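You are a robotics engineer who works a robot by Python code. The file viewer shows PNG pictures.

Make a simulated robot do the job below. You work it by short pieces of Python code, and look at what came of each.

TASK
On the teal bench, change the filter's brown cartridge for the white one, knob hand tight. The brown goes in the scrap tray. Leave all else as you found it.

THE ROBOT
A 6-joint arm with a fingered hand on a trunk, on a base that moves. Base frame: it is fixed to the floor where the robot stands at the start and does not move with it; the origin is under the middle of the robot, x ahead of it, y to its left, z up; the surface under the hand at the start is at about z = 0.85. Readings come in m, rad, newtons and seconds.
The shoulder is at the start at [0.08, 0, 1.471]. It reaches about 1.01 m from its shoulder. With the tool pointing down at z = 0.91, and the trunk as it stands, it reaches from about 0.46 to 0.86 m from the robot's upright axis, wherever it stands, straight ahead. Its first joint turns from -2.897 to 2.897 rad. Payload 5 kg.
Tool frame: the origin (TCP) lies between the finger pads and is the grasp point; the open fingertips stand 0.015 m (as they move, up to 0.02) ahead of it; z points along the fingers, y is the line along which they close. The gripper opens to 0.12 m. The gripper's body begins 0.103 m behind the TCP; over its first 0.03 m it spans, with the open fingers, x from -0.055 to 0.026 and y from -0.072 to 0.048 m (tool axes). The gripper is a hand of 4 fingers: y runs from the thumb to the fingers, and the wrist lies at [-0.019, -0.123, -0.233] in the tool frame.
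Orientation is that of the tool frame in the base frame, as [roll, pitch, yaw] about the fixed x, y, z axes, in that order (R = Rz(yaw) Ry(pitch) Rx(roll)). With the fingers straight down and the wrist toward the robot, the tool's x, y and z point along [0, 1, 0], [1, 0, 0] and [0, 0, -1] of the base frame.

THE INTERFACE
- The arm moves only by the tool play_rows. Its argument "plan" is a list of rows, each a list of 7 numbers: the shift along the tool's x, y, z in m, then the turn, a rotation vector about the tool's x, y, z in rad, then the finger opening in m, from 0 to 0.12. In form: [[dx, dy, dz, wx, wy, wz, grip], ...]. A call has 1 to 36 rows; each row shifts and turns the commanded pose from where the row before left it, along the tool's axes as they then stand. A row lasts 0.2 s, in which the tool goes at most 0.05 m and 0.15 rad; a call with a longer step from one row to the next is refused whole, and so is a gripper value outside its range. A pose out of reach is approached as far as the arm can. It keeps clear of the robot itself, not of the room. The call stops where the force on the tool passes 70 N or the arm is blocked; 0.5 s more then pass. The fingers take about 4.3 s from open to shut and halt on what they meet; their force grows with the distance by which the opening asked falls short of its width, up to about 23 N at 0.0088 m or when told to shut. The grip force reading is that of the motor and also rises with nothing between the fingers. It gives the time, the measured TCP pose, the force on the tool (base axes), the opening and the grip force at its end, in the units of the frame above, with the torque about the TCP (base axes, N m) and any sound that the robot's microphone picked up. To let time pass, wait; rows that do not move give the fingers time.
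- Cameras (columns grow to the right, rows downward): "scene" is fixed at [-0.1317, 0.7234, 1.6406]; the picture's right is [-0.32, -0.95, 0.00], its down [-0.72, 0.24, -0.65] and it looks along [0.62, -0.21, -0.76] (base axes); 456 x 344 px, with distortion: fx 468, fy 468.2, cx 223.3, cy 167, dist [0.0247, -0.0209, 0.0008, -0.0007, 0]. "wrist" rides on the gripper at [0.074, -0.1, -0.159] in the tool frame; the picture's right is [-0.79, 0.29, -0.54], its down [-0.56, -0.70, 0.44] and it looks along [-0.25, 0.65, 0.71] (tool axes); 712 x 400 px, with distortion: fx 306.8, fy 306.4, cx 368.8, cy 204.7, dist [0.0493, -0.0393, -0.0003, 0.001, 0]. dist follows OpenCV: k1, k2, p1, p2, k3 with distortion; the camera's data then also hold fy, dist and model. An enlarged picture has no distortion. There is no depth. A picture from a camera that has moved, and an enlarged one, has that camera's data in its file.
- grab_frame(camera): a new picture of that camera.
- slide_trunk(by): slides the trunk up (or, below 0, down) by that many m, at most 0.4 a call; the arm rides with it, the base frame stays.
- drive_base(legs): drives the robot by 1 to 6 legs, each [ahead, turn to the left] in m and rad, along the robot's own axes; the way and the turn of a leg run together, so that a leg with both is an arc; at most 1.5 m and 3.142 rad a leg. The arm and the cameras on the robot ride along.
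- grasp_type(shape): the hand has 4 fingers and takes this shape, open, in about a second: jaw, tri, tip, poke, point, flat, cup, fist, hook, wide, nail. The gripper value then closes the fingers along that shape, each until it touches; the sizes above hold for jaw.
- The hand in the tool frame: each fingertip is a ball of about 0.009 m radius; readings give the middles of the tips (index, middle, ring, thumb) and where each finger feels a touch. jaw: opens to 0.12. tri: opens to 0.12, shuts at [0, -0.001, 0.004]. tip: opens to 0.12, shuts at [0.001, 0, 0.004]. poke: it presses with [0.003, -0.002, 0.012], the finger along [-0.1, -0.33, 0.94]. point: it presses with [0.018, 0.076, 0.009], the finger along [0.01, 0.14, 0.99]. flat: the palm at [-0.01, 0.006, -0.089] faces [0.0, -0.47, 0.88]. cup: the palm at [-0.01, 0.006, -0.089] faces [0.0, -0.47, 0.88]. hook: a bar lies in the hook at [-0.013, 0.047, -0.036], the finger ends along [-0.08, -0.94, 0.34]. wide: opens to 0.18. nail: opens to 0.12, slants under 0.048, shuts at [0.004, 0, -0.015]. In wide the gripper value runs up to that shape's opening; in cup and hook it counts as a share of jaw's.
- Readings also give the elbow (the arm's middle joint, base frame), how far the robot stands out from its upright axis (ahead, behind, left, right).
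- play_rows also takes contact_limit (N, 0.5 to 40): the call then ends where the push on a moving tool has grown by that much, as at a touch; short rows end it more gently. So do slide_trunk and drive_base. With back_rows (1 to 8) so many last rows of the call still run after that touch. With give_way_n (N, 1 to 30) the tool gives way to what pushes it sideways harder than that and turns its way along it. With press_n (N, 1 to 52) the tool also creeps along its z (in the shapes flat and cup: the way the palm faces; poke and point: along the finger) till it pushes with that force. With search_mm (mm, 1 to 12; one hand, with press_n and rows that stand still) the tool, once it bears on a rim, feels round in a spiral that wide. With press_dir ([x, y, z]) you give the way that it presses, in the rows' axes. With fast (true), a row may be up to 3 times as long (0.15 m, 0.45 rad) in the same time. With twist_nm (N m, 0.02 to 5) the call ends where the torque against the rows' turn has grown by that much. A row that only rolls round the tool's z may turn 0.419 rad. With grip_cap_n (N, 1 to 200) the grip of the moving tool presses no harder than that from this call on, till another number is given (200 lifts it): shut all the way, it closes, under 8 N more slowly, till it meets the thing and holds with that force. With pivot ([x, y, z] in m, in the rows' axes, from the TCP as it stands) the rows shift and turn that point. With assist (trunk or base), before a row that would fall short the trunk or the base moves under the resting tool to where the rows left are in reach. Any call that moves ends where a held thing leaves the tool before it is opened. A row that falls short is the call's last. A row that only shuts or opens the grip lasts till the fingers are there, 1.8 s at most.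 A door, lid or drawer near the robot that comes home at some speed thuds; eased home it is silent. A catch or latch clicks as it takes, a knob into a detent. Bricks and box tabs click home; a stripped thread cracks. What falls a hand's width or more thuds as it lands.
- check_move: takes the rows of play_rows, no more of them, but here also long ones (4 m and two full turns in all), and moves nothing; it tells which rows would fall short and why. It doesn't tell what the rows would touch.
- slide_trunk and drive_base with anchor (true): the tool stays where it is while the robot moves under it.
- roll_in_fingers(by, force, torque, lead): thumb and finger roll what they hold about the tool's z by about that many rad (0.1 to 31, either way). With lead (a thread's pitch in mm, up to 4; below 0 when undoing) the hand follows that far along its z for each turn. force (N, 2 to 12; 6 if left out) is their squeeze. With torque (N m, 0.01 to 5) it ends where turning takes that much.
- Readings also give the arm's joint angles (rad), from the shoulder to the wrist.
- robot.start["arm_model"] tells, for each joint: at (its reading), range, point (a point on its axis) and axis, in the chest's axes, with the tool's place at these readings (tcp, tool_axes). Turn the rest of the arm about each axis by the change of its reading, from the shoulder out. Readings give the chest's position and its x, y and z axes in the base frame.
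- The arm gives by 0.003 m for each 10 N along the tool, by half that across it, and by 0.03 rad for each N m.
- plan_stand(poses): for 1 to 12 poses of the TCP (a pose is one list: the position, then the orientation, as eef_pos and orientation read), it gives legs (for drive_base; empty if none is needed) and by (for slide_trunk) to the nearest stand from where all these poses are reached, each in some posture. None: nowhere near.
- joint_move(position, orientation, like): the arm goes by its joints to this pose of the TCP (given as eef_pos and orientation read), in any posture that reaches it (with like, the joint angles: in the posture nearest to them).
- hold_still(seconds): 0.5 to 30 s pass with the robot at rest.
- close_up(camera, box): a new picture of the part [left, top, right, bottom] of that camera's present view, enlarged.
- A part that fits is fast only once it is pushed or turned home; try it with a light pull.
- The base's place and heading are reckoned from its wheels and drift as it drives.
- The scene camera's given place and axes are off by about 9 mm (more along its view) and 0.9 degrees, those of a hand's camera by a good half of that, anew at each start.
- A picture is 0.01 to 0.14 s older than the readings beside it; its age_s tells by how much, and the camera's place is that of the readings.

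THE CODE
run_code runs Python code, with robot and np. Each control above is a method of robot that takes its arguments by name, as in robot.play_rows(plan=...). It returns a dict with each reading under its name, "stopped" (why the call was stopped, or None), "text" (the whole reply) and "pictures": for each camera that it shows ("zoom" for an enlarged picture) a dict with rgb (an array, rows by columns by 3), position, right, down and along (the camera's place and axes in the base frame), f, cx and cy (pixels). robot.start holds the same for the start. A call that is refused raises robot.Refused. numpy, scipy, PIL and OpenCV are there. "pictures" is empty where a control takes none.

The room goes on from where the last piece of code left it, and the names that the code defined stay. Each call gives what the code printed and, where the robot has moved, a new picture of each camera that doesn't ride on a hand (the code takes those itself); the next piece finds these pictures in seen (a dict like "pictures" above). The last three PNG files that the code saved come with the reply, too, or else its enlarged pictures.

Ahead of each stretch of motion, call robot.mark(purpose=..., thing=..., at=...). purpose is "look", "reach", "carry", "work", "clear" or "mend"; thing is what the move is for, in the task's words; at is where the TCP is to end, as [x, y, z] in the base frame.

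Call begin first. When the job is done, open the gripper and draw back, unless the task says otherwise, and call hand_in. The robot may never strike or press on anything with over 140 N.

Request:
begin()

```text
The code runs in /workdir/runs/start0.
t: 0.0
eef_pos: [0.5427, 0.4641, 1.1102]
orientation: [-3.141, -0.001, 1.57]
ft_force: [0.0, 0.9, 0.7]
wrist_torque: [0.03, -0.02, 0.0]
finger_gap: 0.1198
grasp_force: 0.0
shape: jaw
fingertips: [[0.0077, 0.0681, 0.0038], [-0.0146, 0.0696, 0.0053], [-0.0362, 0.0684, 0.0006], [-0.0001, -0.0685, 0.0022]]
joint angles: [-0.916, 0.625, 0.0, 1.614, -0.51, -1.78, 0.691]
elbow: [0.244, 0.2161, 1.1617]
trunk travel left (down, up): [-0.75, 0.09]
robot x, y, heading: [0.0029, -0.0011, -0.003]
stands out: [0.635, 0.296, 0.555, 0.338]
chest position: [0.0005, 0.0007, 1.4716]
chest axes: [[1.0, 0.0, -0.0001], [0.0, 1.0, -0.0002], [0.0001, 0.0002, 1.0]]
at 0 s; pictures: scene
```

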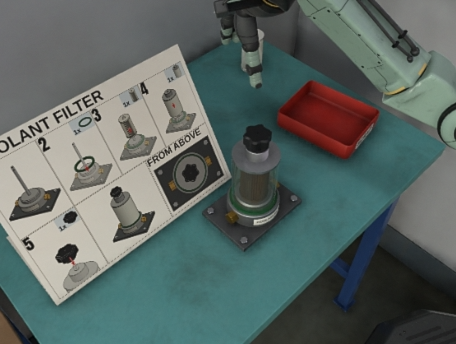

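```python
from PIL import Image
import json
def save(p,name,scale=1):
    im=Image.fromarray(np.asarray(p['rgb']).astype(np.uint8))
    if scale!=1: im=im.resize((int(im.width*scale),int(im.height*scale)),Image.LANCZOS)
    im.save(name)
print({k:v for k,v in robot.start.items() if k not in('pictures','text')})
r=robot.close_up(camera='scene',box=[0,40,240,310]); p=r['pictures']['zoom']; print(p['rgb'].shape,{k:v for k,v in p.items() if k!='rgb'}); save(p,'a.png')
r=robot.close_up(camera='scene',box=[190,110,320,260]); p=r['pictures']['zoom']; save(p,'b.png')
r=robot.grab_frame(camera='wrist'); p=r['pictures']['wrist']; print({k:v for k,v in p.items() if k!='rgb'}); save(p,'c.png',1.5)
```

```text
{'stopped': None, 't': 0.0, 'eef_pos': [0.5427, 0.4641, 1.1102], 'orientation': [-3.141, -0.001, 1.57], 'ft_force': [0.0, 0.9, 0.7], 'wrist_torque': [0.03, -0.02, 0.0], 'finger_gap': 0.1198, 'grasp_force': 0.0, 'shape': 'jaw', 'fingertips': [[0.0077, 0.0681, 0.0038], [-0.0146, 0.0696, 0.0053], [-0.0362, 0.0684, 0.0006], [-0.0001, -0.0685, 0.0022]], 'joint angles': [-0.916, 0.625, 0.0, 1.614, -0.51, -1.78, 0.691], 'elbow': [0.244, 0.2161, 1.1617], 'trunk travel left (down, up)': [-0.75, 0.09], 'robot x, y, heading': [0.0029, -0.0011, -0.003], 'stands out': [0.635, 0.296, 0.555, 0.338], 'chest position': [0.0005, 0.0007, 1.4716], 'chest axes': [[1.0, 0.0, -0.0001], [0.0, 1.0, -0.0002], [0.0001, 0.0002, 1.0]], 'arm_model': {'at': [-0.91717, 0.6243, 0.0, 1.61495, -0.50999, -1.77989, 0.69063], 'range': [[-2.86234, 2.86234], [-1.15192, 2.16421], [0.0, 0.0], [0.03491, 2.56563], [-2.86234, 2.86234], [-2.00713, 2.00713], [-3.00197, 3.00197]], 'point': [[0.0799, -0.0003, 0.1051], [0.0799, -0.0002, 0.0001], [0.1233, 0.0564, -0.099], [0.2437, 0.2137, -0.3076], [0.3102, 0.3005, -0.2705], [0.4205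, 0.4444, -0.1273], [0.4626, 0.4445, -0.1832]], 'axis': [[0.0001, 0.0002, -1.0], [0.7939, -0.6081, 0.0], [0.0, 0.0, 0.0], [0.7939, -0.6081, 0.0], [0.4772, 0.623, 0.6198], [0.5089, -0.7709, 0.383], [0.6018, 0.0004, -0.7987]], 'slides': [False, False, False, False, False, False, False], 'tcp': [0.5434, 0.464, -0.3603], 'tool_axes': [[-0.0002, 1.0, 0.0004], [1.0, 0.0002, -0.0001], [-0.0001, 0.0004, -1.0]]}}
(347, 456, 3) {'position': array([-0.1317,  0.7234,  1.6406]), 'right': array([-0.3215, -0.9469,  0.    ]), 'down': array([-0.7191,  0.2441, -0.6507]), 'along': array([ 0.6161, -0.2092, -0.7594]), 'f': 602.6, 'cx': 299.8, 'cy': 163.2, 'age_s': 0.116}
{'position': array([0.4422, 0.5374, 1.2693]), 'right': array([ 0.2893, -0.7893,  0.5416]), 'down': array([-0.7005, -0.5601, -0.4422]), 'along': array([ 0.6524, -0.2514, -0.7149]), 'f': 306.8, 'cx': 368.8, 'cy': 204.7, 'fy': 306.4, 'dist': array([ 0.0493, -0.0393, -0.0003,  0.001 ,  0.    ]), 'model': 'radial', 'age_s': 0.101}
at 0 s; pictures: a.png, b.png, c.png
```

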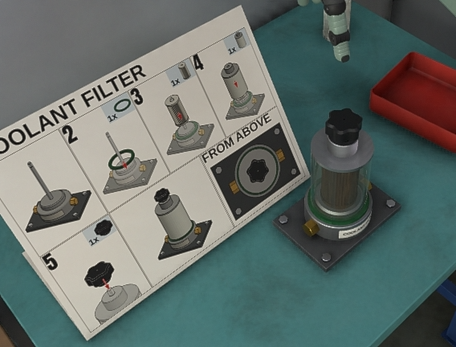

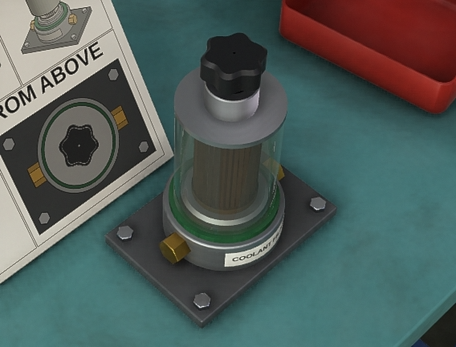

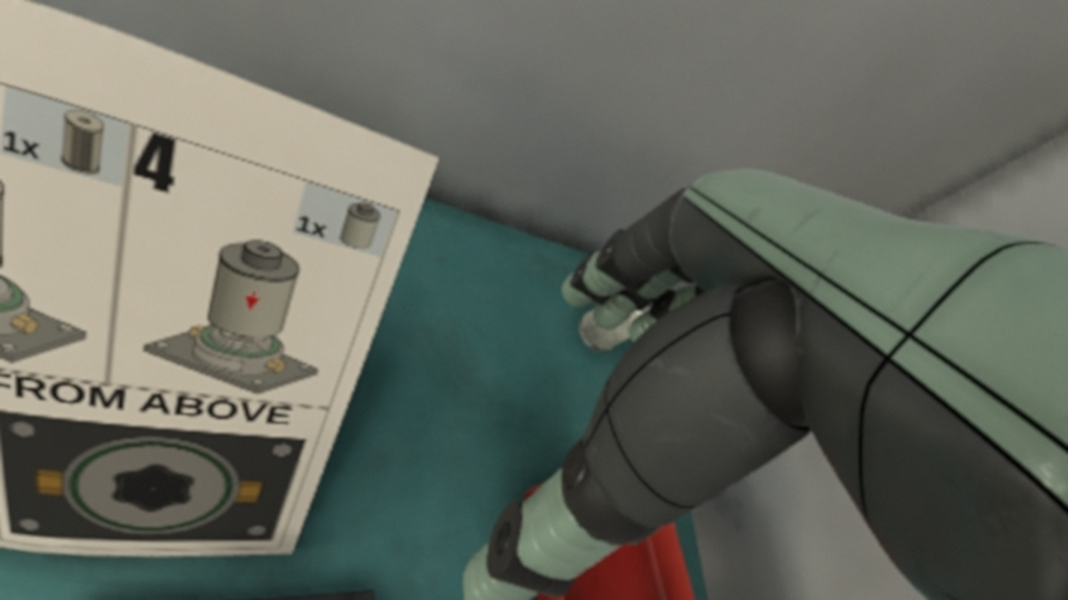

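```python
def zoom(box,name=None,cam='scene',scale=2):
    r=robot.close_up(camera=cam,box=box); p=r['pictures']['zoom']
    if name: save(p,name,scale)
    return p
z1=zoom([0,100,130,230],'a.png')
z2=zoom([100,55,230,185],'b.png')
z3=zoom([20,170,170,310],'c.png')
```

```text
at 0 s; pictures: a.png, b.png, c.png
```

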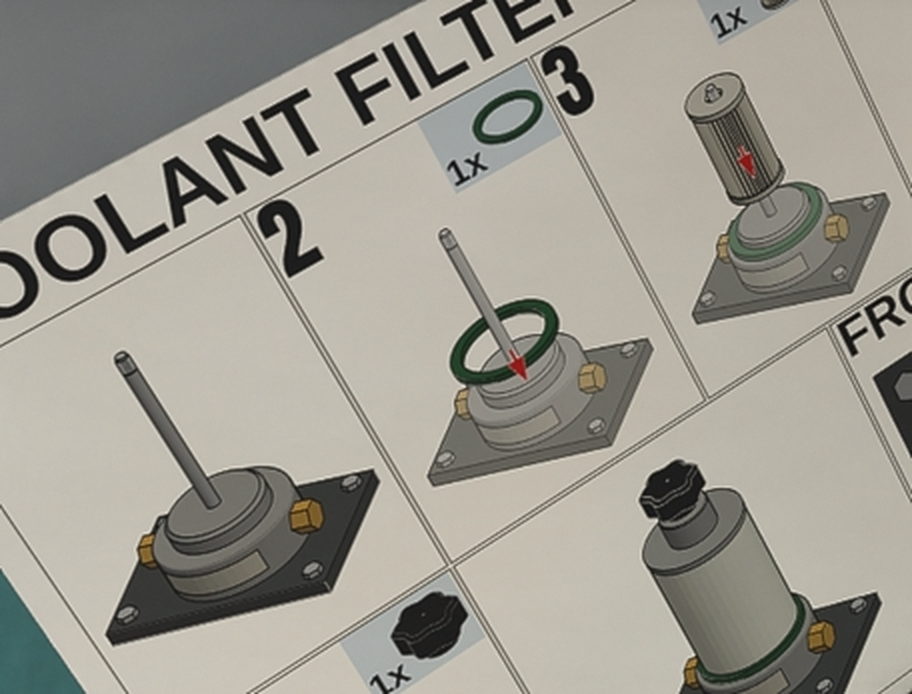

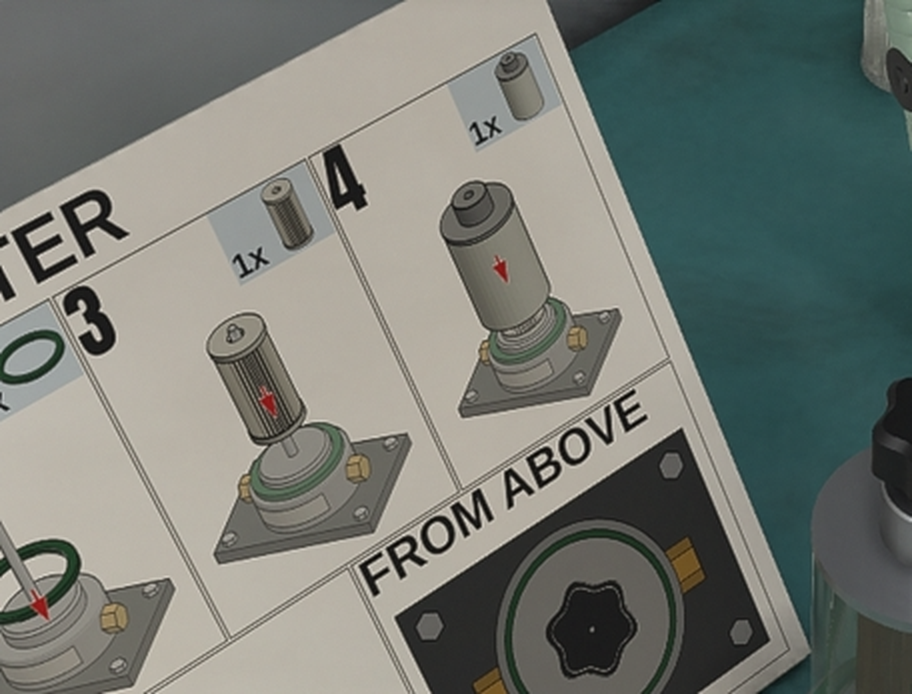

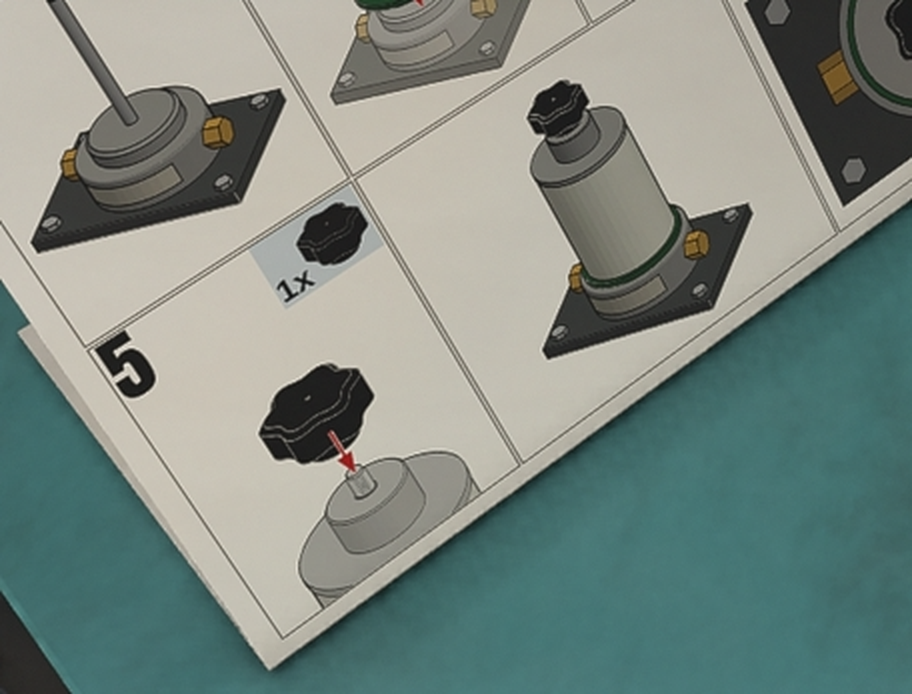

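```python
z4=zoom([200,10,300,100],'a.png')
z5=zoom([215,115,300,190],'b.png')
z6=zoom([265,70,390,165],'c.png')
```

```text
at 0 s; pictures: a.png, b.png, c.png
```

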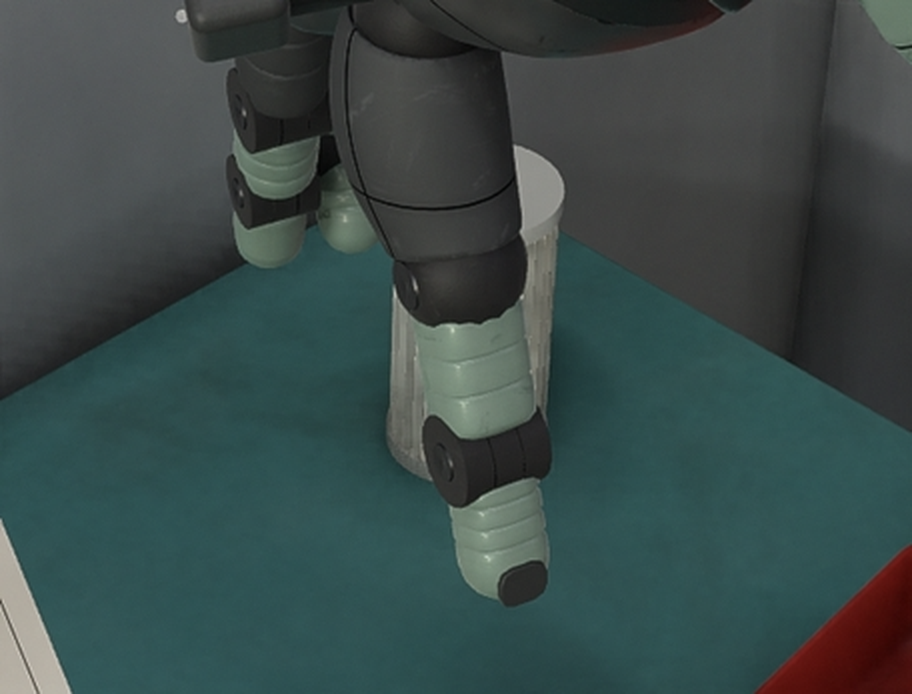

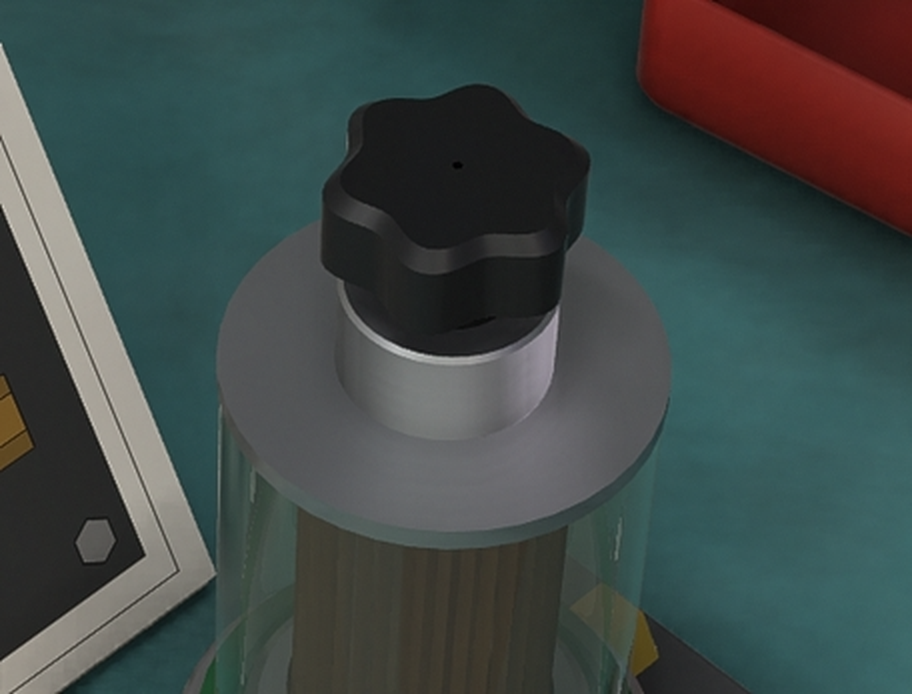

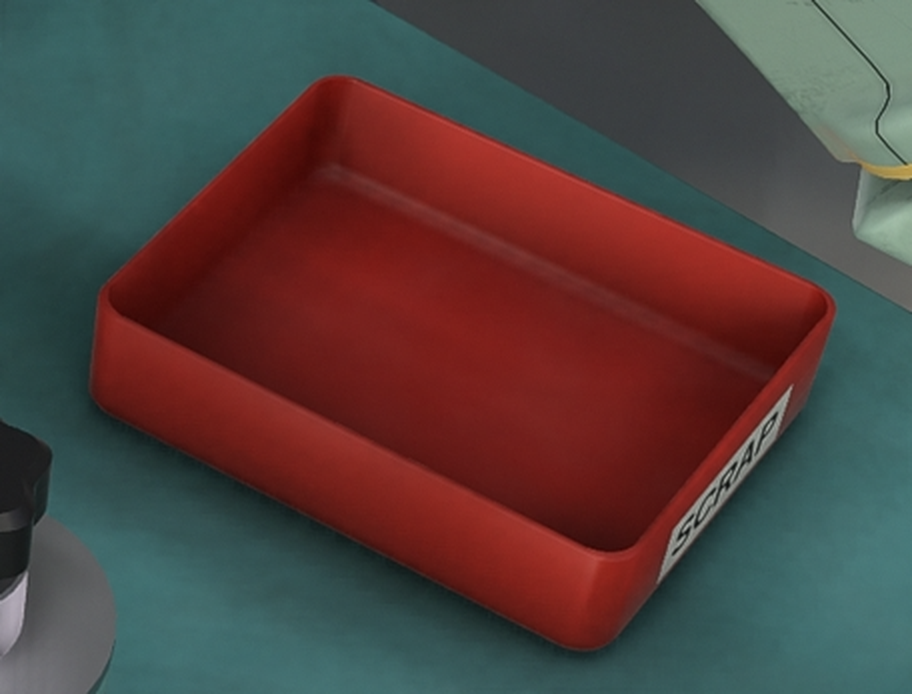

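```python
import cv2
from scipy.spatial.transform import Rotation as Rot
from scipy.optimize import least_squares
np.set_printoptions(precision=4,suppress=True,linewidth=160)
def ray(p,u,v):
    fx=p['f']; fy=p.get('fy',fx)
    if p.get('dist') is not None:
        K=np.array([[fx,0,p['cx']],[0,fy,p['cy']],[0,0,1]])
        x,y=cv2.undistortPoints(np.array([[[u,v]]],float),K,np.array(p['dist'],float))[0,0]
    else: x=(u-p['cx'])/fx; y=(v-p['cy'])/fy
    d=x*np.array(p['right'])+y*np.array(p['down'])+np.array(p['along'])
    return np.array(p['position'],float),d/np.linalg.norm(d)
def atz(p,u,v,z):
    o,d=ray(p,u,v); return o+d*(z-o[2])/d[2]
def proj(p,X):
    X=np.atleast_2d(X)-np.array(p['position']); c=np.stack([X@p['right'],X@p['down'],X@p['along']],1)
    fx=p['f']; fy=p.get('fy',fx)
    K=np.array([[fx,0,p['cx']],[0,fy,p['cy']],[0,0,1]])
    d=np.array(p['dist'],float) if p.get('dist') is not None else np.zeros(5)
    return cv2.projectPoints(c,np.zeros(3),np.zeros(3),K,d)[0][:,0]
def S(u,v,s=2): return ((u+.5)/s-.5,(v+.5)/s-.5)
sc0=robot.grab_frame(camera='scene')['pictures']['scene']
w0=robot.grab_frame(camera='wrist')['pictures']['wrist']
save(sc0,'a.png',3)
z7=zoom([195,170,310,258],'b.png')
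z8=zoom([190,115,320,235],'c.png')
print('tray bottom',[atz(z6,*S(*q),0.85) for q in [(95,405),(590,650),(815,380)]])
print('tray top',[atz(z6,*S(*q),0.89) for q in [(95,298),(620,565),(840,295),(330,68)]])
print('white', atz(z4,*S(388,440),0.85), atz(z4,*S(465,430),0.85))
```

```text
tray bottom [array([0.5922, 0.339 , 0.85  ]), array([0.4434, 0.2366, 0.85  ]), array([0.5263, 0.1081, 0.85  ])]
tray top [array([0.6009, 0.3391, 0.89  ]), array([0.4418, 0.2362, 0.89  ]), array([0.525, 0.111, 0.89 ]), array([0.6822, 0.2167, 0.89  ])]
white [0.8327 0.3446 0.85  ] [0.8293 0.3169 0.85  ]
at 0 s; pictures: a.png, b.png, c.png
```

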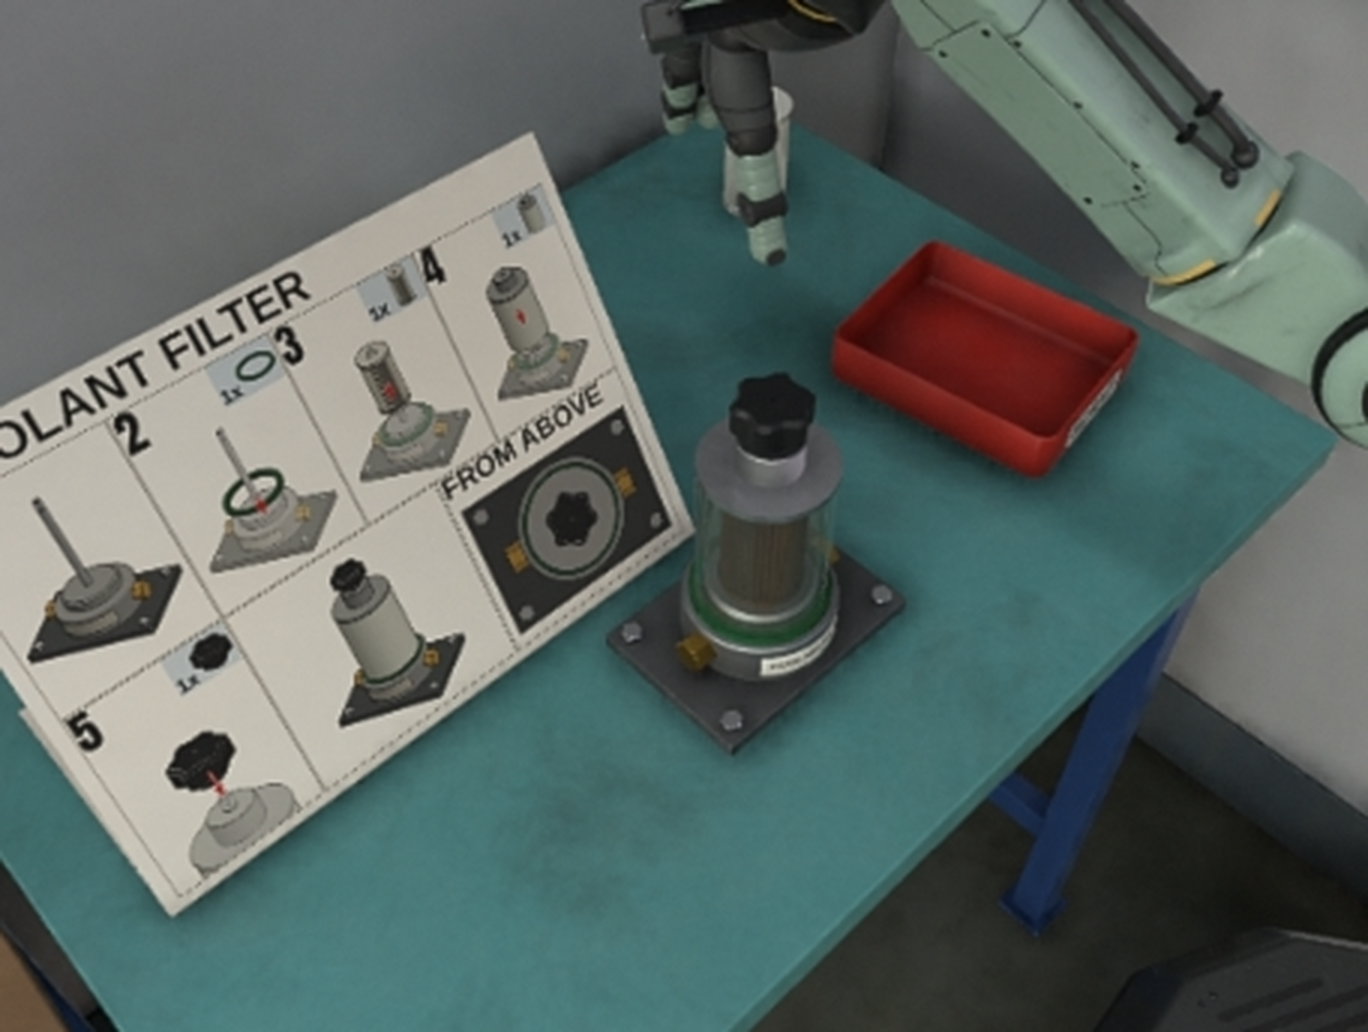

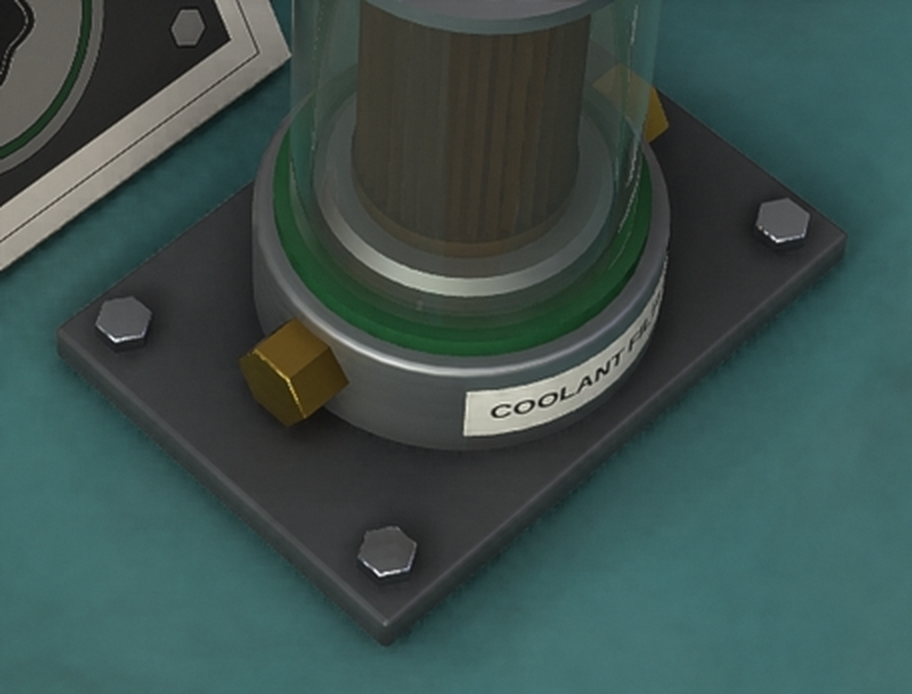

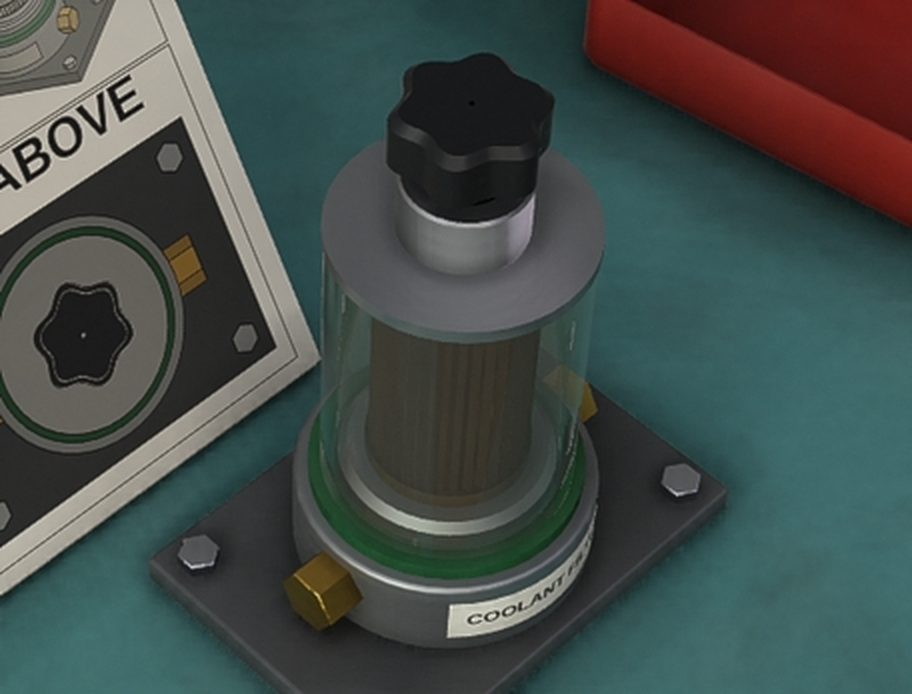

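```python
c=[atz(z7,*S(*q),0.858) for q in [(57,333),(386,628),(847,232)]]
print(c,(c[0]+c[2])/2, np.linalg.norm(c[0]-c[1]),np.linalg.norm(c[2]-c[1]), np.dot(c[0]-c[1],c[2]-c[1]))
print(atz(z7,*S(386,646),0.85))
b=[atz(z7,*S(*q),0.864) for q in [(124,318),(387,550),(783,220)]]
print(b,(b[0]+b[2])/2)
C=(c[0]+c[2])/2
def hgt(p,u,v,C):
    o,d=ray(p,u,v); t=np.dot(C[:2]-o[:2],d[:2])/np.dot(d[:2],d[:2]); return o+t*d
print('knob top',hgt(z5,*S(457.5,165),C))
print('bowl top', hgt(z5,*S(444,365),C), hgt(z5,*S(217,360),C),hgt(z5,*S(672,370),C))
print('boss',hgt(z5,*S(337,355),C),hgt(z5,*S(556,358),C))
print('knob', hgt(z5,*S(322,200),C),hgt(z5,*S(590,160),C))
for q in [(694,531),(172,915),(20,712)]: print('card',atz(sc0,*S(*q,3),0.85))
for q in [(1333,440),(722,1030),(745,110),(565,193),(120,1030),(0,860)]: print('bench',atz(sc0,*S(*q,3),0.85))
def tri(obs):
    A=np.zeros((3,3));b=np.zeros(3)
    for o,d in obs:
        M=np.eye(3)-np.outer(d,d);A+=M;b+=M@o
    X=np.linalg.solve(A,b)
    return X,[np.linalg.norm(np.cross(X-o,d)) for o,d in obs]
print('card top',tri([ray(sc0,*S(531,132,3)),ray(w0,*S(438,158,1.5))]))
print('card bot',tri([ray(sc0,*S(694,531,3)),ray(w0,*S(293,553,1.5))]))
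```

```text
[array([0.4029, 0.5878, 0.858 ]), array([0.2941, 0.5378, 0.858 ]), array([0.3669, 0.3813, 0.858 ])] [0.3849 0.4845 0.858 ] 0.11972434038857023 0.17261005730654247 0.00010770827400735922
[0.2937 0.5377 0.85  ]
[array([0.3977, 0.5712, 0.864 ]), array([0.3112, 0.5314, 0.864 ]), array([0.3721, 0.3982, 0.864 ])] [0.3849 0.4847 0.864 ]
knob top [0.3854 0.4857 1.0699]
bowl top [0.3853 0.4853 1.0148] [0.4005 0.5268 1.015 ] [0.364 0.447 1.022]
boss [0.3933 0.5046 1.0162] [0.3756 0.4662 1.0201]
knob [0.3947 0.5086 1.0592] [0.3745 0.4642 1.0747]
card [0.478  0.4986 0.85  ]
card [0.3008 0.8872 0.85  ]
card [0.4755 0.9667 0.85  ]
bench [0.4058 0.0039 0.85  ]
bench [0.1325 0.6034 0.85  ]
bench [0.962  0.2758 0.85  ]
bench [0.8924 0.4777 0.85  ]
bench [0.2414 0.9213 0.85  ]
bench [0.3703 0.9817 0.85  ]
card top (array([0.6141, 0.5641, 1.1175]), [np.float64(0.0007809093328700358), np.float64(0.0007809093328698364)])
card bot (array([0.4828, 0.4993, 0.8445]), [np.float64(0.0022876925117992436), np.float64(0.002287692511799319)])
at 0 s; pictures: none, as the robot has not moved
```

```python
AM=robot.start['arm_model']
q0=np.array(AM['at']); PT=np.array(AM['point']); AX=np.array(AM['axis']); RG=np.array(AM['range'])
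T0=np.array(AM['tcp']); R0=np.array(AM['tool_axes']).T
act=[0,1,3,4,5,6]
def fk(q,chest=np.array([0.0005,0.0007,1.4716])):
    R=np.eye(3);t=np.zeros(3);pts=[]
    for i in range(7):
        pts.append(R@PT[i]+t+chest)
        if i==2: continue
        Ri=Rot.from_rotvec(AX[i]/np.linalg.norm(AX[i])*(q[i]-q0[i])).as_matrix()
        t=t+R@(PT[i]-Ri@PT[i]);R=R@Ri
    return R@T0+t+chest,R@R0,np.array(pts)
def Rpsi(deg):
    a=np.radians(deg); y=np.array([np.cos(a),np.sin(a),0]); z=np.array([0,0,-1.]); return np.stack([np.cross(y,z),y,z],1)
def ik(p,R,qi=None,dz=0):
    qi=q0.copy() if qi is None else np.array(qi,float)
    ch=np.array([0.0005,0.0007,1.4716+dz])
    def f(x):
        q=qi.copy();q[act]=x;P,Rr,_=fk(q,ch)
        return np.r_[P-p,0.3*Rot.from_matrix(Rr@R.T).as_rotvec()]
    s=least_squares(f,np.clip(qi[act],RG[act,0]+1e-3,RG[act,1]-1e-3),bounds=(RG[act,0],RG[act,1]))
    q=qi.copy();q[act]=s.x
    return q,np.linalg.norm(s.fun),fk(q,ch)[2]
for z in (1.06,1.21):
  for dz in (0,-0.08):
    print('z',z,'dz',dz); q=None
    for psi in range(-60,181,20):
        q,e,pts=ik(np.array([0.385,0.485,z]),Rpsi(psi),q,dz)
        print(psi,q.round(2),round(e,4),pts[3].round(2))
for dz in (0,-0.05,-0.1):
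    for psi in (0,15,30,45):
        q,e,pts=ik(np.array([0.829,0.317,0.945]),Rpsi(psi),None,dz); print('white',dz,psi,q.round(2),round(e,4),pts[3].round(2))
```

```text
z 1.06 dz 0
-60 [-1.2   1.14  0.    0.32 -0.53 -2.01  2.18] 0.0762 [0.22 0.36 1.34]
-40 [-1.22  0.58  0.    1.43 -0.75 -2.01  1.54] 0.0516 [0.17 0.24 1.15]
-20 [-1.23  0.51  0.    1.64 -0.74 -2.01  1.2 ] 0.0068 [0.16 0.22 1.14]
0 [-1.2   0.43  0.    1.79 -0.63 -1.89  0.89] 0.0 [0.16 0.19 1.12]
20 [-1.14  0.36  0.    1.9  -0.45 -1.76  0.59] 0.0 [0.16 0.17 1.11]
40 [-1.05  0.33  0.    1.96 -0.21 -1.67  0.27] 0.0 [0.16 0.15 1.1 ]
60 [-0.96  0.33  0.    1.96  0.05 -1.64 -0.07] 0.0 [0.18 0.14 1.1 ]
80 [-0.87  0.37  0.    1.89  0.31 -1.68 -0.4 ] 0.0 [0.2  0.14 1.11]
100 [-0.82  0.44  0.    1.77  0.51 -1.76 -0.71] 0.0 [0.22 0.15 1.12]
120 [-0.79  0.53  0.    1.62  0.65 -1.88 -1.01] 0.0 [0.25 0.17 1.14]
140 [-0.8   0.63  0.    1.44  0.72 -2.   -1.31] 0.0 [0.27 0.19 1.17]
160 [-0.83  0.76  0.    1.13  0.7  -2.01 -1.67] 0.0383 [0.29 0.23 1.2 ]
180 [-0.87  1.11  0.    0.42  0.53 -2.01 -2.16] 0.048 [0.33 0.29 1.32]
z 1.06 dz -0.08
-60 [-1.19  1.38  0.    0.03 -0.52 -2.01  2.2 ] 0.0883 [0.23 0.38 1.35]
-40 [-1.22  1.38  0.    0.03 -0.61 -1.91  1.91] 0.1179 [0.22 0.38 1.35]
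-20 [-1.23  1.38  0.    0.03 -0.66 -1.78  1.62] 0.15 [0.22 0.38 1.35]
0 [-1.22  1.39  0.    0.03 -0.63 -1.64  1.3 ] 0.1816 [0.22 0.38 1.36]
20 [-1.16  1.41  0.    0.03 -0.51 -1.49  0.91] 0.2086 [0.24 0.38 1.37]
40 [-1.06  1.43  0.    0.03 -0.25 -1.36  0.4 ] 0.2245 [0.28 0.36 1.37]
60 [-0.94  1.43  0.    0.03  0.1  -1.32 -0.17] 0.2235 [0.32 0.33 1.37]
80 [-0.85  1.41  0.    0.03  0.4  -1.37 -0.69] 0.206 [0.35 0.31 1.37]
100 [-0.8   1.39  0.    0.03  0.57 -1.48 -1.09] 0.1782 [0.36 0.29 1.36]
120 [-0.79  1.38  0.    0.03  0.65 -1.61 -1.4 ] 0.1463 [0.37 0.29 1.35]
140 [-0.8   1.38  0.    0.03  0.65 -1.74 -1.68] 0.1144 [0.36 0.29 1.35]
160 [-0.83  1.39  0.    0.03  0.6  -1.86 -1.94] 0.0852 [0.36 0.3  1.35]
180 [-0.87  1.39  0.    0.03  0.51 -1.97 -2.21] 0.0612 [0.34 0.31 1.36]
z 1.21 dz 0
-60 [-1.18  1.47  0.    0.03 -0.53 -2.01  2.13] 0.1024 [0.24 0.38 1.47]
-40 [-1.22  1.49  0.    0.03 -0.63 -2.    1.84] 0.1242 [0.22 0.38 1.48]
-20 [-1.22  1.5   0.    0.03 -0.66 -1.87  1.54] 0.1561 [0.22 0.38 1.48]
0 [-1.2   1.51  0.    0.03 -0.62 -1.74  1.22] 0.187 [0.23 0.38 1.49]
20 [-1.15  1.54  0.    0.03 -0.48 -1.6   0.83] 0.2128 [0.25 0.37 1.5 ]
40 [-1.06  1.56  0.    0.03 -0.23 -1.49  0.36] 0.2277 [0.28 0.36 1.5 ]
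60 [-0.95  1.55  0.    0.03  0.09 -1.45 -0.15] 0.2267 [0.32 0.33 1.5 ]
80 [-0.86  1.53  0.    0.03  0.37 -1.49 -0.63] 0.2103 [0.35 0.31 1.49]
100 [-0.81  1.51  0.    0.03  0.55 -1.58 -1.01] 0.1837 [0.36 0.3  1.49]
120 [-0.8   1.49  0.    0.03  0.63 -1.7  -1.33] 0.1525 [0.37 0.29 1.48]
140 [-0.81  1.49  0.    0.03  0.65 -1.83 -1.61] 0.1208 [0.36 0.3  1.48]
160 [-0.83  1.49  0.    0.03  0.62 -1.95 -1.88] 0.0915 [0.36 0.3  1.48]
180 [-0.88  1.48  0.    0.03  0.52 -2.01 -2.15] 0.071 [0.34 0.32 1.48]
z 1.21 dz -0.08
-60 [-1.23  0.8   0.    1.5  -1.09 -2.01  1.42] 0.1966 [0.19 0.3  1.14]
-40 [-1.26  0.76  0.    1.66 -1.09 -2.01  1.11] 0.1465 [0.18 0.29 1.12]
-20 [-1.26  0.73  0.    1.79 -1.   -2.01  0.84] 0.1051 [0.17 0.29 1.12]
0 [-1.23  0.71  0.    1.91 -0.83 -2.01  0.58] 0.0761 [0.18 0.28 1.11]
20 [-1.16  0.69  0.    2.02 -0.58 -2.01  0.35] 0.0598 [0.2  0.27 1.1 ]
40 [-1.06  0.68  0.    2.08 -0.26 -2.01  0.15] 0.0521 [0.22 0.25 1.1 ]
60 [-0.95  0.69  0.    2.07  0.08 -2.01 -0.04] 0.048 [0.25 0.24 1.1 ]
80 [-0.85  0.72  0.    2.    0.4  -2.01 -0.23] 0.0467 [0.28 0.22 1.11]
100 [-0.79  0.76  0.    1.87  0.66 -2.01 -0.45] 0.0521 [0.3  0.22 1.12]
120 [-0.76  0.81  0.    1.72  0.86 -2.01 -0.7 ] 0.0693 [0.31 0.22 1.14]
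140 [-0.77  0.87  0.    1.54  0.97 -2.01 -0.98] 0.1002 [0.32 0.23 1.16]
160 [-0.84  1.6   0.    0.03  0.63 -2.01 -1.8 ] 0.093 [0.35 0.3  1.44]
180 [-0.89  1.59  0.    0.03  0.55 -2.01 -2.07] 0.0905 [0.34 0.32 1.44]
white 0 0 [-0.44  1.07  0.    0.21 -0.4  -0.72  0.67] 0.0011 [0.42 0.16 1.31]
white 0 15 [-0.4   1.    0.    0.38 -0.12 -0.74  0.2 ] 0.0 [0.41 0.14 1.28]
white 0 30 [-0.35  1.07  0.    0.21  0.17 -0.65 -0.28] 0.0022 [0.43 0.13 1.31]
white 0 45 [-0.31  1.08  0.    0.21  0.42 -0.72 -0.71] 0.0139 [0.44 0.12 1.31]
white -0.05 0 [-0.44  0.94  0.    0.63 -0.31 -1.    0.53] 0.0 [0.4  0.15 1.21]
white -0.05 15 [-0.4   0.92  0.    0.68 -0.1  -0.96  0.16] 0.0 [0.4  0.13 1.21]
white -0.05 30 [-0.35  0.95  0.    0.62  0.13 -0.93 -0.22] 0.0 [0.41 0.12 1.22]
white -0.05 45 [-0.31  1.09  0.    0.33  0.37 -0.86 -0.64] 0.0 [0.44 0.12 1.27]
white -0.1 0 [-0.44  0.94  0.    0.8  -0.29 -1.15  0.48] 0.0 [0.4  0.15 1.16]
white -0.1 15 [-0.4   0.92  0.    0.83 -0.09 -1.11  0.15] 0.0 [0.4  0.13 1.16]
white -0.1 30 [-0.35  0.94  0.    0.78  0.12 -1.09 -0.19] 0.0 [0.41 0.12 1.16]
white -0.1 45 [-0.31  1.02  0.    0.62  0.32 -1.08 -0.55] 0.0 [0.43 0.11 1.19]
at 0 s; pictures: none, as the robot has not moved
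```

```python
for z in (1.11,1.18,1.22,1.25):
  for dz in (0,0.04,0.08):
    print('z',z,'dz',dz,[(psi,float(ik(np.array([0.385,0.485,z]),Rpsi(psi),None,dz)[0][5].round(2))) for psi in range(0,141,20)])
def state():
    return robot.grab_frame(camera='scene')
r=state(); print(r.keys()); print(r['text'])
def pose(r): return np.array(r['eef_pos']),Rot.from_euler('xyz',r['orientation']).as_matrix()
def rows_from(p,R,poses,g):
    rows=[]
    for i,(p2,R2) in enumerate(poses):
        gi=g[i] if hasattr(g,'__len__') else g
        rows.append([float(v) for v in np.r_[R.T@(p2-p),Rot.from_matrix(R.T@R2).as_rotvec(),gi]]); p,R=p2,R2
    return rows
p,R=pose(robot.start)
print(robot.check_move(plan=rows_from(p,R,[(np.array([0.385,0.485,1.115]),Rpsi(5)),(np.array([0.385,0.485,1.06]),Rpsi(0)),(np.array([0.385,0.485,1.06]),Rpsi(120)),(np.array([0.385,0.485,1.06]),Rpsi(58)),(np.array([0.385,0.485,1.22]),Rpsi(58))],0.1))['text'])
# knob lobes
for q in [(476,86),(580,160),(557,240),(435,255),(335,190),(365,103)]:
    X=atz(z5,*S(*q),1.069); d=X[:2]-[0.3854,0.4857]; print(np.linalg.norm(d),np.degrees(np.arctan2(d[1],d[0])))
```

```text
z 1.11 dz 0 [(0, -1.98), (20, -1.87), (40, -1.8), (60, -1.78), (80, -1.8), (100, -1.87), (120, -1.97), (140, -2.01)]
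z 1.11 dz 0.04 [(0, -1.91), (20, -1.78), (40, -1.7), (60, -1.67), (80, -1.7), (100, -1.79), (120, -1.9), (140, -2.01)]
z 1.11 dz 0.08 [(0, -1.82), (20, -1.69), (40, -1.59), (60, -1.56), (80, -1.6), (100, -1.7), (120, -1.82), (140, -1.95)]
z 1.18 dz 0 [(0, -2.01), (20, -2.01), (40, -1.98), (60, -1.95), (80, -1.96), (100, -2.01), (120, -2.01), (140, -2.01)]
z 1.18 dz 0.04 [(0, -2.01), (20, -1.94), (40, -1.88), (60, -1.85), (80, -1.87), (100, -1.93), (120, -2.01), (140, -2.01)]
z 1.18 dz 0.08 [(0, -1.96), (20, -1.85), (40, -1.77), (60, -1.75), (80, -1.78), (100, -1.85), (120, -1.95), (140, -2.01)]
z 1.22 dz 0 [(0, -2.01), (20, -2.01), (40, -2.01), (60, -2.01), (80, -2.01), (100, -2.01), (120, -2.01), (140, -2.01)]
z 1.22 dz 0.04 [(0, -2.01), (20, -2.01), (40, -1.98), (60, -1.95), (80, -1.96), (100, -2.01), (120, -2.01), (140, -2.01)]
z 1.22 dz 0.08 [(0, -2.01), (20, -1.94), (40, -1.88), (60, -1.85), (80, -1.87), (100, -1.93), (120, -2.01), (140, -2.01)]
z 1.25 dz 0 [(0, -2.01), (20, -2.01), (40, -2.01), (60, -2.01), (80, -2.01), (100, -2.01), (120, -2.01), (140, -2.01)]
z 1.25 dz 0.04 [(0, -2.01), (20, -2.01), (40, -2.01), (60, -2.01), (80, -2.01), (100, -2.01), (120, -2.01), (140, -2.01)]
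z 1.25 dz 0.08 [(0, -2.01), (20, -2.01), (40, -1.95), (60, -1.93), (80, -1.94), (100, -1.99), (120, -2.01), (140, -2.01)]
dict_keys(['stopped', 'text', 'taken', 'pictures'])
taken
would fall short: row 5 (row 5: joint 5 at its end (1 is at the shoulder); short by 0.018 m and 0.0 rad; the last pose is in reach with the trunk moved by 0.05 m; with assist the robot looks for a place from which the rows are in reach)
fingertips at the last pose, as now bent (base frame): [[0.415, 0.547, 1.216], [0.434, 0.536, 1.215], [0.453, 0.525, 1.22], [0.349, 0.426, 1.218]]
0.022356638303542682 -30.506925496516406
0.022979282613604834 -103.10092912325587
0.025171713354509583 -155.30105561283696
0.022635600507383377 148.16305124984578
0.023493486363746787 84.83186096561712
0.023946039469409264 24.903036662903318
at 0 s; pictures: scene
```

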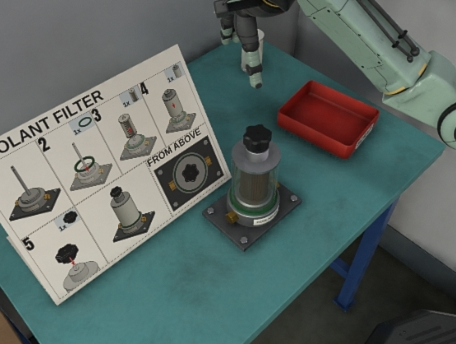

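```python
from PIL import ImageDraw
def tips(r):
    p,R=pose(r); return np.array(r['fingertips'])@R.T+p
def over(p,name,pts=(),rad=0.009,lines=(),scale=2,crop=None,gain=1):
    a=np.asarray(p['rgb']).astype(float)
    if gain!=1: a=255*(a/255)**(1/gain)
    im=Image.fromarray(a.astype(np.uint8)); im=im.resize((int(im.width*scale),int(im.height*scale)),Image.LANCZOS); d=ImageDraw.Draw(im)
    for X in pts:
        u,v=(proj(p,X)[0]+.5)*scale-.5; rr=rad*p['f']/np.dot(X-p['position'],p['along'])*scale
        d.ellipse([u-rr,v-rr,u+rr,v+rr],outline='red'); d.line([u-3,v,u+3,v],fill='red'); d.line([u,v-3,u,v+3],fill='red')
    for L in lines:
        uv=(proj(p,L)+.5)*scale-.5; d.line([tuple(x) for x in uv],fill='yellow')
    if crop: im=im.crop(crop)
    im.save(name)
over(z4,'a.png',tips(robot.start))
wz0=zoom([290,150,450,400],None,'wrist'); print(wz0['rgb'].shape,wz0['f'])
over(wz0,'b.png',tips(robot.start),scale=2)
```

```text
(398, 712, 3) 492.6
at 0 s; pictures: a.png, b.png
```

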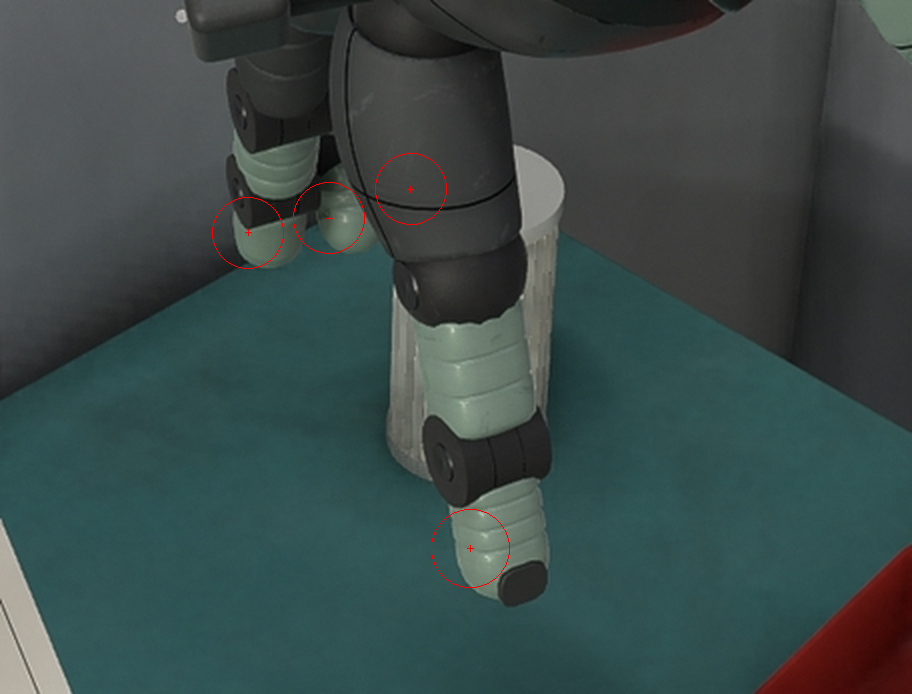

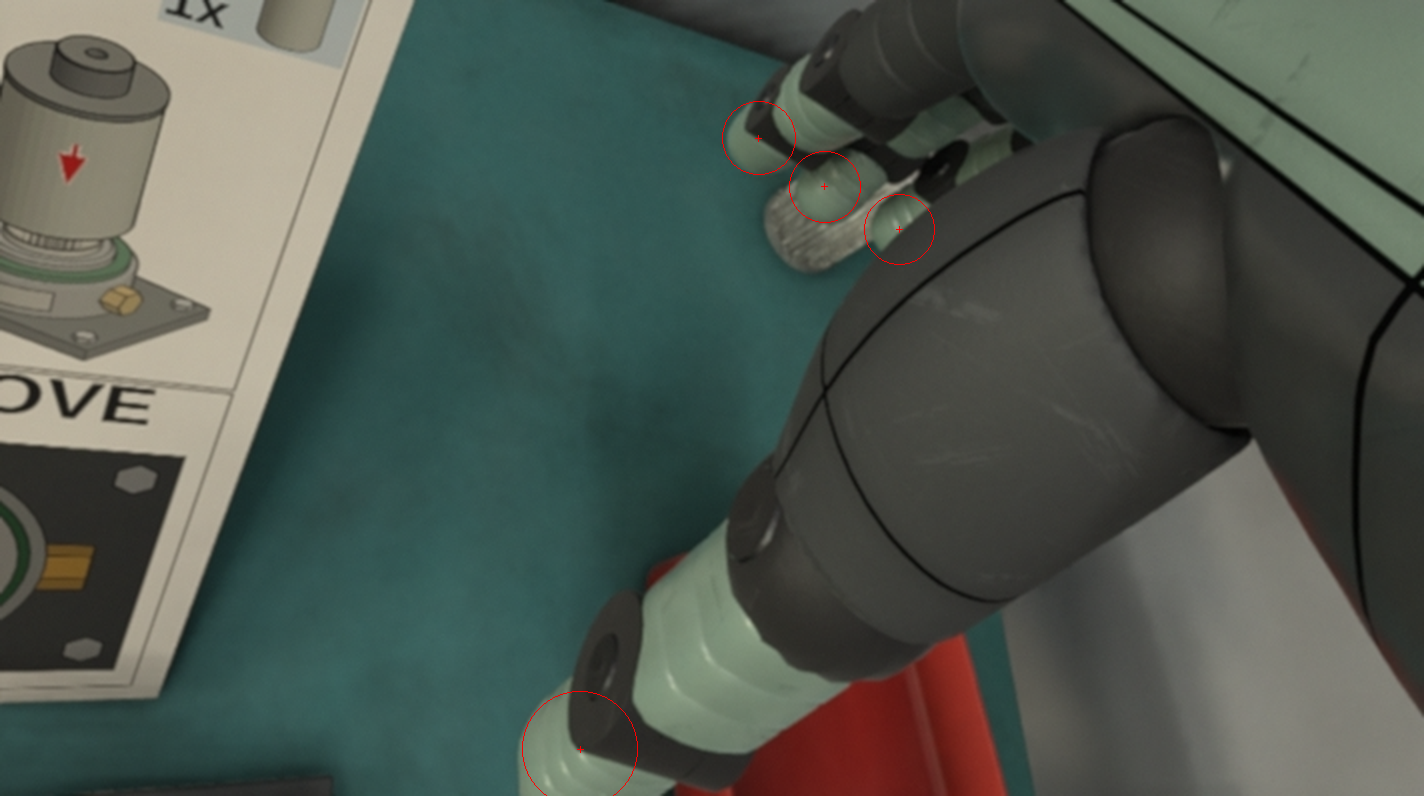

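```python
for dz in (0.0,0.07,0.085):
    print(dz,[(psi,float(ik(np.array([0.387,0.491,1.06]),Rpsi(psi),None,dz)[0][5].round(2))) for psi in (-40,-35,-30,-20,-5,115,130,140,145,150,160)])
from scipy.interpolate import CubicSpline
from scipy.spatial.transform import Slerp
cmd={'p':pose(robot.start)[0],'R':pose(robot.start)[1],'g':0.12}
LOG=[]
def psi_of(R): return np.degrees(np.arctan2(R[1,1],R[0,1]))
def show(r):
    global last
    last=r; LOG.append({k:v for k,v in r.items() if k!='pictures'})
    p,R=pose(r)
    print('t',r['t'],'p',p,'psi %.1f'%psi_of(R),'zax',R[:2,2],'F',r['ft_force'],'T',r['wrist_torque'],'gap',r['finger_gap'],'gf',r['grasp_force'],'stop',r['stopped'])
    skip={'stopped','t','eef_pos','orientation','ft_force','wrist_torque','finger_gap','grasp_force','shape','fingertips','joint angles','elbow','trunk travel left (down, up)','robot x, y, heading','stands out','chest position','chest axes','text','pictures'}
    ex={k:v for k,v in r.items() if k not in skip}
    if ex: print('   ',ex)
def play(poses,g=None,**kw):
    if g is None: g=cmd['g']
    rows=rows_from(cmd['p'],cmd['R'],poses,g)
    r=robot.play_rows(plan=rows,**kw)
    cmd['p'],cmd['R']=np.array(poses[-1][0],float),poses[-1][1]; cmd['g']=rows[-1][6]
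    show(r); return r
def path(wps,R1=None,step=0.035,rstep=0.12,rnd=0.03,n=None):
    # polyline from the commanded pose through wps, corners rounded, eased in and out
    P=np.array([cmd['p']]+[np.array(w,float) for w in wps]); Ra=cmd['R']; R1=Ra if R1 is None else R1
    pts=[P[0]]
    for i in range(1,len(P)-1):
        a=P[i-1]-P[i]; b=P[i+1]-P[i]; la,lb=np.linalg.norm(a),np.linalg.norm(b)
        A=P[i]+a/la*min(rnd,la*.5); B=P[i]+b/lb*min(rnd,lb*.5)
        for t in np.linspace(0,1,12): pts.append((1-t)**2*A+2*t*(1-t)*P[i]+t*t*B)
    pts.append(P[-1]); pts=np.array(pts); s=np.r_[0,np.cumsum(np.linalg.norm(np.diff(pts,axis=0),axis=1)+1e-9)]
    ang=Rot.from_matrix(Ra.T@R1).magnitude()
    if n is None: n=max(2,int(np.ceil(max(s[-1]/step,ang/rstep)*1.3)))
    t=np.arange(1,n+1)/n; u=0.5*t+0.5*(3*t*t-2*t**3)
    sl=Slerp([0,1],Rot.from_matrix([Ra,R1]))
    return [(np.array([np.interp(ui*s[-1],s,pts[:,k]) for k in range(3)]),sl(min(ui,1)).as_matrix()) for ui in u]
def wpic(): return robot.grab_frame(camera='wrist')['pictures']['wrist']
def circ(c,r,z,n=60): 
    a=np.linspace(0,2*np.pi,n); return np.stack([c[0]+r*np.cos(a),c[1]+r*np.sin(a),np.full(n,z)],1)
```

```text
0.0 [(-40, -2.01), (-35, -2.01), (-30, -2.01), (-20, -2.01), (-5, -1.91), (115, -1.84), (130, -1.93), (140, -1.99), (145, -2.01), (150, -2.01), (160, -2.01)]
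0.07 [(-40, -2.01), (-35, -2.0), (-30, -1.97), (-20, -1.89), (-5, -1.77), (115, -1.69), (130, -1.8), (140, -1.86), (145, -1.89), (150, -1.92), (160, -1.98)]
0.085 [(-40, -2.01), (-35, -1.97), (-30, -1.94), (-20, -1.86), (-5, -1.74), (115, -1.66), (130, -1.77), (140, -1.83), (145, -1.86), (150, -1.89), (160, -1.95)]
at 0 s; pictures: none, as the robot has not moved
```

```python
robot.mark(purpose='reach',thing='knob',at=[0.387,0.491,1.063])
r=robot.grasp_type(shape='tri'); show(r); print(r['fingertips'])
r=robot.slide_trunk(by=0.07); show(r)
cmd['p']=cmd['p']+[0,0,0.07]
r=play(path([[0.40,0.489,1.125],[0.387,0.491,1.098]],Rpsi(-5)),g=0.08)
print(r['text'])
wA=wpic(); rA=r
wAz=zoom([250,200,450,400],None,'wrist')
sAz=zoom([205,80,305,180])
over(wA,'a.png',tips(r),scale=1.5); over(wAz,'b.png',tips(r),gain=1.5); over(sAz,'c.png',tips(r))
```

```text
t 0.9 p [0.5426 0.4641 1.1103] psi -0.0 zax [-0.0006  0.001 ] F [-0.9, -0.5, 0.6] T [-0.01, -0.01, -0.01] gap 0.1184 gf 0.1 stop None
[[0.0107, 0.0682, 0.0039], [-0.0118, 0.0689, 0.0045], [-0.0328, -0.0096, -0.064], [-0.0002, -0.0698, 0.0024]]
t 2.3 p [0.5435 0.4649 1.1792] psi -0.0 zax [-0.0006  0.001 ] F [0.5, -0.6, -0.4] T [-0.02, 0.0, -0.01] gap 0.1184 gf 0.0 stop None
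t 4.2 p [0.3886 0.4899 1.0972] psi -4.7 zax [ 0.0036 -0.0003] F [-0.6, -0.1, -0.4] T [0.01, -0.01, 0.07] gap 0.0805 gf 0.1 stop None
    {"joints allow a turn about the tool's z of": [0.349, -2.618]}
t: 4.2
eef_pos: [0.3886, 0.4899, 1.0972]
orientation: [3.138, 0.0, 1.489]
ft_force: [-0.6, -0.1, -0.4]
wrist_torque: [0.01, -0.01, 0.07]
finger_gap: 0.0805
grasp_force: 0.1
shape: tri
fingertips: [[0.011, 0.0492, 0.0048], [-0.0107, 0.0487, 0.0049], [-0.0331, -0.0073, -0.0648], [0.0005, -0.0497, 0.0033]]
joint angles: [-1.208, 0.428, 0.0, 1.691, -0.648, -1.845, 1.021]
elbow: [0.1513, 0.1902, 1.1853]
joints allow a turn about the tool's z of: [0.349, -2.618]
trunk travel left (down, up): [-0.82, 0.02]
robot x, y, heading: [0.0029, -0.0011, -0.003]
stands out: [0.473, 0.296, 0.591, 0.338]
chest position: [-0.0, -0.0005, 1.5404]
chest axes: [[1.0, 0.0, -0.0001], [0.0, 1.0, -0.0002], [0.0001, 0.0002, 1.0]]
at 4 s; pictures: scene, a.png, b.png, c.png
```

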